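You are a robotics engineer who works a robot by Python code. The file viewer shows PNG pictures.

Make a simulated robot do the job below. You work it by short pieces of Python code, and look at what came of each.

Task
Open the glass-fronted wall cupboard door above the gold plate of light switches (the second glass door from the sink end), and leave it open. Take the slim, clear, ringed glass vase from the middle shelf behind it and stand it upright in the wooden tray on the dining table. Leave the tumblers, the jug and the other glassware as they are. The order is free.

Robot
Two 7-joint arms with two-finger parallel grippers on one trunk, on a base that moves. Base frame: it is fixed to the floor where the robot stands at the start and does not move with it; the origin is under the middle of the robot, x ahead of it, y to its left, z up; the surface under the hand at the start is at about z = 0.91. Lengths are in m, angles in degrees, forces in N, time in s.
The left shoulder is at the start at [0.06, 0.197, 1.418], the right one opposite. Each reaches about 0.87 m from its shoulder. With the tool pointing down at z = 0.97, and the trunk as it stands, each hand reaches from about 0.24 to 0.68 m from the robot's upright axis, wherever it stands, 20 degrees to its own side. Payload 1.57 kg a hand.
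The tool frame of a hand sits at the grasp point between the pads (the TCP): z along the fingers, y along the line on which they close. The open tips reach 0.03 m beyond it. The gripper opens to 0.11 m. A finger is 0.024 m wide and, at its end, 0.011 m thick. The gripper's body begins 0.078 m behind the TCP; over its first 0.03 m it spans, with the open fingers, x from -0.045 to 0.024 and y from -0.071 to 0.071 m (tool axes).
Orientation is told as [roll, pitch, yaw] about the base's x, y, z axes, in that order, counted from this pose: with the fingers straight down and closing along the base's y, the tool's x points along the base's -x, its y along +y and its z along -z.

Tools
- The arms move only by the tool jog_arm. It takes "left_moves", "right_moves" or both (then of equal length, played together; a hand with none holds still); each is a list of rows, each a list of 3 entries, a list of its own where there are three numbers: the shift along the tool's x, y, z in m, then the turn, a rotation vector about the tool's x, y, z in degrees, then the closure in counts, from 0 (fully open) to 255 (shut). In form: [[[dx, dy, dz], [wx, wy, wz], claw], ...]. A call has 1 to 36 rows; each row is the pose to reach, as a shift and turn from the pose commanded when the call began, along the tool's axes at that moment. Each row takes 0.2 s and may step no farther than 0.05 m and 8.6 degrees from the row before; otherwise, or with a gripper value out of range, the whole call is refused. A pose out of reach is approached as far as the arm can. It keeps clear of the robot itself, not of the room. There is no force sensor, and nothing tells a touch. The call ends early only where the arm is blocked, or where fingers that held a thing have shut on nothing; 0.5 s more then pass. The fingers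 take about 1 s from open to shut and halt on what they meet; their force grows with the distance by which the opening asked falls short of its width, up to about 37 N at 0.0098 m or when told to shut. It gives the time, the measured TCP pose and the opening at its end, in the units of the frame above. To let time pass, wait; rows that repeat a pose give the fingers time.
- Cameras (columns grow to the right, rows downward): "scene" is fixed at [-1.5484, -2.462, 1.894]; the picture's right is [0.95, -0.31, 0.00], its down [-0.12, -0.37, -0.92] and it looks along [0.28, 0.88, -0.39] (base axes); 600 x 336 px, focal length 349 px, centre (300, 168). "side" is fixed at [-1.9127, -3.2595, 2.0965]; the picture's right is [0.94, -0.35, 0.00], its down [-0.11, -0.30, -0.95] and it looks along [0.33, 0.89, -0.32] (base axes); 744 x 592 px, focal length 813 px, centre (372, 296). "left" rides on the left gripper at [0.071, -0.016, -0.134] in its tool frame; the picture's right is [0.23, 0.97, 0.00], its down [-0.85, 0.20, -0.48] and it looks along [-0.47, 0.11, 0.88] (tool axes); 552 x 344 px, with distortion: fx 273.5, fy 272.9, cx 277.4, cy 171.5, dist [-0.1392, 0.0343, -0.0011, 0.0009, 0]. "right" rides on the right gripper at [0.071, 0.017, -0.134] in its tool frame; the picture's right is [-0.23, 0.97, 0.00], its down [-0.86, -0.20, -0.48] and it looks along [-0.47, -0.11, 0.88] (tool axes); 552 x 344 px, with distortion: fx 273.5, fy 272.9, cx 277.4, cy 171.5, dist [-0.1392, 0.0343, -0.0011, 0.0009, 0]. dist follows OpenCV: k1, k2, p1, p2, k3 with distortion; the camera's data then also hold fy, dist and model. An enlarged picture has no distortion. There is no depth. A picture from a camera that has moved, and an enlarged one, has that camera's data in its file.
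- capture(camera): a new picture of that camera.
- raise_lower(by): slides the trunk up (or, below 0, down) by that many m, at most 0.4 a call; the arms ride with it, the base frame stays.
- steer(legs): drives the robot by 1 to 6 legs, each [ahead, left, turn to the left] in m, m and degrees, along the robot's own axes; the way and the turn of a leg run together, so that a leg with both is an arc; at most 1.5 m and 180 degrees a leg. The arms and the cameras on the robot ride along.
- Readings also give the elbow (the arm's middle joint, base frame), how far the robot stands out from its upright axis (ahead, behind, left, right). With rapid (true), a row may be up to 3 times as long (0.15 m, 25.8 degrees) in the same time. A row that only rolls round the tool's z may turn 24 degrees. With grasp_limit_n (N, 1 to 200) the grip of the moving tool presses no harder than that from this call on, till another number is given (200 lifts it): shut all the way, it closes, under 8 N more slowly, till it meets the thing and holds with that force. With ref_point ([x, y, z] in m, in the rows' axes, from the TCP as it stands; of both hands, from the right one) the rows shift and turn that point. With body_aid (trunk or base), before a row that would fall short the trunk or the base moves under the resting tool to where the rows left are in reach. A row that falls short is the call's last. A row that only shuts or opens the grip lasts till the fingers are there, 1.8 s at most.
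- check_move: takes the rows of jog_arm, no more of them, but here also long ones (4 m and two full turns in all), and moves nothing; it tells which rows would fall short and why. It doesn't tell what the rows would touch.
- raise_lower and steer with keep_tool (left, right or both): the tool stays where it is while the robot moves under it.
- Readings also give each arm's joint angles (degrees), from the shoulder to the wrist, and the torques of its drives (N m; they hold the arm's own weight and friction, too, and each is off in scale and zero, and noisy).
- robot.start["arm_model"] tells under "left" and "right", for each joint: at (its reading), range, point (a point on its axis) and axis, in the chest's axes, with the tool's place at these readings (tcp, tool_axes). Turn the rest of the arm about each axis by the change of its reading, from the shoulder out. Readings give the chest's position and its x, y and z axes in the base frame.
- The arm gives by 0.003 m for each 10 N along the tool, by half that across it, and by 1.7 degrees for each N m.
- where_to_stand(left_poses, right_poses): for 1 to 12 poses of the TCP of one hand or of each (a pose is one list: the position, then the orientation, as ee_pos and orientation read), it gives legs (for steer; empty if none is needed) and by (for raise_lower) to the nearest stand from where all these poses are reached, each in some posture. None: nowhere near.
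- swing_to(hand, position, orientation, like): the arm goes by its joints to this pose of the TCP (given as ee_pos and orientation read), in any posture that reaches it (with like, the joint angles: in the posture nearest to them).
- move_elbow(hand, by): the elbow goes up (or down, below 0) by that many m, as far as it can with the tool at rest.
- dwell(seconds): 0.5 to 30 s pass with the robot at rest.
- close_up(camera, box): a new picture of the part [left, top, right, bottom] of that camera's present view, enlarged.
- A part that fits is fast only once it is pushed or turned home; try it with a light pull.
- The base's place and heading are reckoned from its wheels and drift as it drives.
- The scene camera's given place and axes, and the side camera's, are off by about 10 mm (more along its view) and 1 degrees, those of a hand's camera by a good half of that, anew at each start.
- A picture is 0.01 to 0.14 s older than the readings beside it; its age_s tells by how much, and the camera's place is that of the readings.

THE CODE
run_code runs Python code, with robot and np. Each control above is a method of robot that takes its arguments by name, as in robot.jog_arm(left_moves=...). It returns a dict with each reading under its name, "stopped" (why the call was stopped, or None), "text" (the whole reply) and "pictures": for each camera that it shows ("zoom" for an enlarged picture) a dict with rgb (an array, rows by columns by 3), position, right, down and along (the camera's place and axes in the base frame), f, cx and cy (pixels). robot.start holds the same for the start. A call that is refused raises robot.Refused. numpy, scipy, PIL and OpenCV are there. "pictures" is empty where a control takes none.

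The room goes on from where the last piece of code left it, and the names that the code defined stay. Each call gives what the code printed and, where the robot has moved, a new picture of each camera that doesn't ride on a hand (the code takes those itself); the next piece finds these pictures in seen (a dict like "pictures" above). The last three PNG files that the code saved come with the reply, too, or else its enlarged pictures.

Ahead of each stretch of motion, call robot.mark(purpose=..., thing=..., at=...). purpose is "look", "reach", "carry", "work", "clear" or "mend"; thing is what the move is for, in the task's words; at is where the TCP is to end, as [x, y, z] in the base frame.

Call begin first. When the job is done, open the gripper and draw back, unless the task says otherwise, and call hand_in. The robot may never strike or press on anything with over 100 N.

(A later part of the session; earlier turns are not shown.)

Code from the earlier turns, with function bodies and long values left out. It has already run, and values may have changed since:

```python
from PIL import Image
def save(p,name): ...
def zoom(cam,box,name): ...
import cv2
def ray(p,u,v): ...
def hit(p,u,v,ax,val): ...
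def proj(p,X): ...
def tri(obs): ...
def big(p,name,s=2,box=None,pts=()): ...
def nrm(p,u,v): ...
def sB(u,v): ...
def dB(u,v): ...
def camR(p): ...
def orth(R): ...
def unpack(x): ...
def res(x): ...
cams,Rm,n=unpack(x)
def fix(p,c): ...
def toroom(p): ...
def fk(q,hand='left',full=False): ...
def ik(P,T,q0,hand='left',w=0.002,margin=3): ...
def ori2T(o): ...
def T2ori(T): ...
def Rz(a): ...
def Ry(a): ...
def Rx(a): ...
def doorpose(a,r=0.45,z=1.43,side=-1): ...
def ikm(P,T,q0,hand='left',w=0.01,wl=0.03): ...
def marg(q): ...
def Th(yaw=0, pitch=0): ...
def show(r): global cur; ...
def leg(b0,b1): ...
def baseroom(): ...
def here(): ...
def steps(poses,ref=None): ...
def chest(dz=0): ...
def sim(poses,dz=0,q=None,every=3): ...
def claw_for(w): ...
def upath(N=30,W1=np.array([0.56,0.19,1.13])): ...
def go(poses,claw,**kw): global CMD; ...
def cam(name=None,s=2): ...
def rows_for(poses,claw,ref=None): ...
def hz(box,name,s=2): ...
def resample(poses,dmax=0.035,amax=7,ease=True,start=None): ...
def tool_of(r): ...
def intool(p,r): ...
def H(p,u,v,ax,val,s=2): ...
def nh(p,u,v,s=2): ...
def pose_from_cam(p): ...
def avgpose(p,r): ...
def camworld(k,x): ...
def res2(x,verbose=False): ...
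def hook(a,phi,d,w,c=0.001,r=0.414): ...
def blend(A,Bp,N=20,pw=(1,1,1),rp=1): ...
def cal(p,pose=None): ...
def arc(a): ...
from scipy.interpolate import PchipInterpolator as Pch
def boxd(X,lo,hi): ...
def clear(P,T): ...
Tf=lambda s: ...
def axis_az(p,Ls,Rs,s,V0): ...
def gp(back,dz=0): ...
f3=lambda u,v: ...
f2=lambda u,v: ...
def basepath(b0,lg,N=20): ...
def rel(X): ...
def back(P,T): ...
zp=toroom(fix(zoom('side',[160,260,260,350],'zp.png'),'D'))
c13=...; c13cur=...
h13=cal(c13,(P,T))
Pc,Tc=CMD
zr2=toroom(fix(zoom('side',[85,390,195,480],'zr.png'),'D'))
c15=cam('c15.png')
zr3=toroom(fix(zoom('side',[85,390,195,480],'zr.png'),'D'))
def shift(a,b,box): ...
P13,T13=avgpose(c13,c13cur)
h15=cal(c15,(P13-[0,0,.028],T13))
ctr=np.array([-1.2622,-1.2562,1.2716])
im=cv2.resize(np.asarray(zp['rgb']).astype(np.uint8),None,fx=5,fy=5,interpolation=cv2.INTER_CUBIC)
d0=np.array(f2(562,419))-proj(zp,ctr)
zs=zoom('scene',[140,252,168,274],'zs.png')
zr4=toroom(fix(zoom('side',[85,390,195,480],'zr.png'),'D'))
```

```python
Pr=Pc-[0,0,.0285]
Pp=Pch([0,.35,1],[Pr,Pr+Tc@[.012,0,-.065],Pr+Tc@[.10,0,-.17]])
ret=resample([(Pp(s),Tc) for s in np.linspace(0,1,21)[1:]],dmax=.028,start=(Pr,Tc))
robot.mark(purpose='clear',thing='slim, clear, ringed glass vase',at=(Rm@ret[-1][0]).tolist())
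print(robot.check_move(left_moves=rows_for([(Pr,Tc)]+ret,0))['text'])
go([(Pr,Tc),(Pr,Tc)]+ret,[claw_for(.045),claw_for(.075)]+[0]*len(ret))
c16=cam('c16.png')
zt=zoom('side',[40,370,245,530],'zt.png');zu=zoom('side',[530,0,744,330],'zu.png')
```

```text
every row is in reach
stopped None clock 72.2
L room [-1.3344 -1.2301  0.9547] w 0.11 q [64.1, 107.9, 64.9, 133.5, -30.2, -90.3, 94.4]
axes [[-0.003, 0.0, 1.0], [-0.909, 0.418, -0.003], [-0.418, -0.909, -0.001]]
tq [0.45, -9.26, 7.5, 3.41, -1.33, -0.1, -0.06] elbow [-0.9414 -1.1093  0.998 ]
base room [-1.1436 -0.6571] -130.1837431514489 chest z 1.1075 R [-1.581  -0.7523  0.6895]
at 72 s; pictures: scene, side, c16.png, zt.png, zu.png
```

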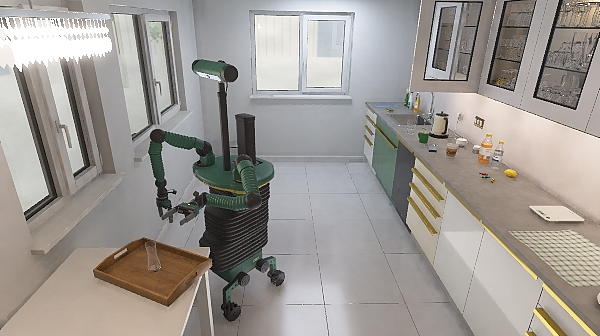

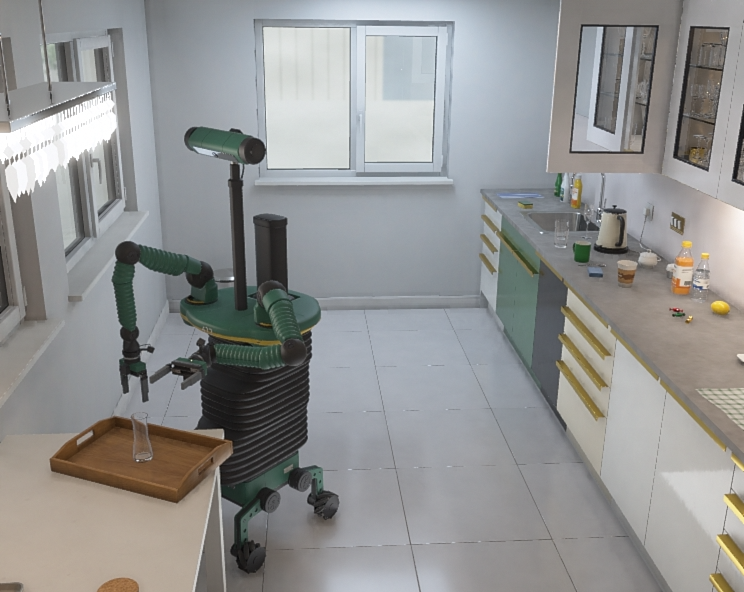

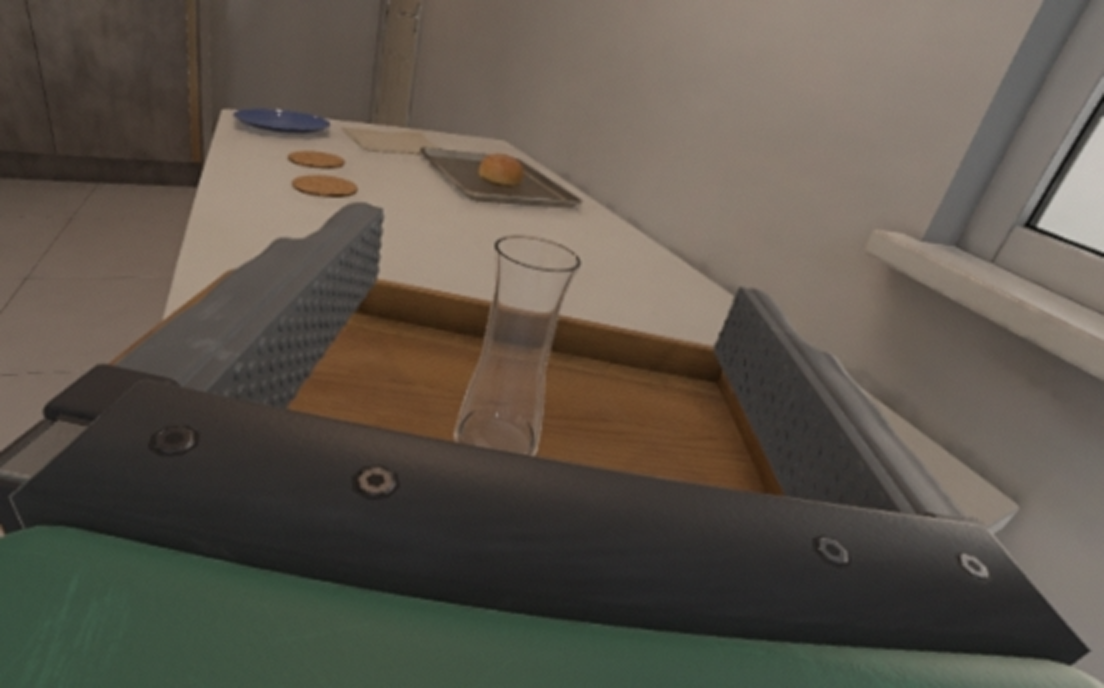

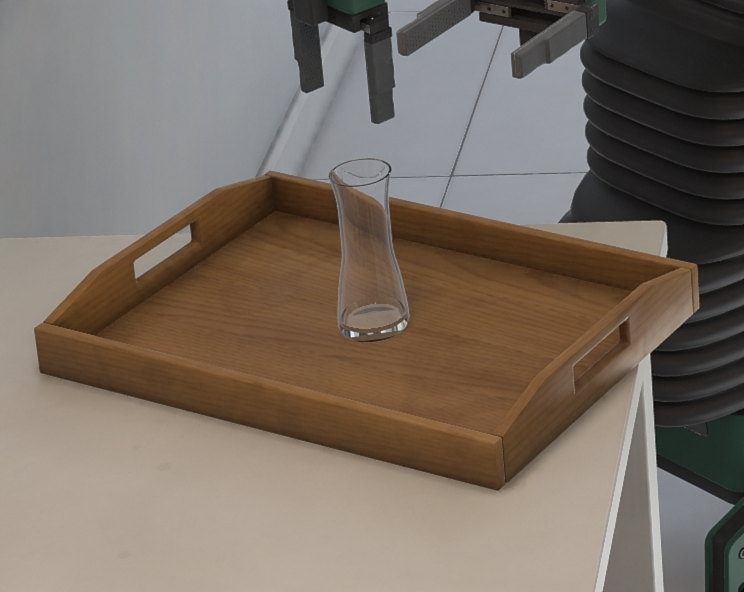

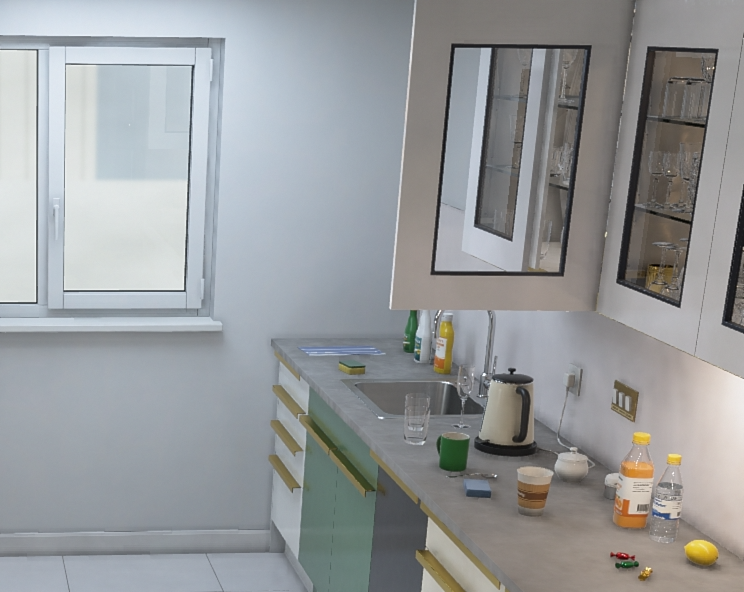

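Request:
hand_in()

```text
Handed in.
```

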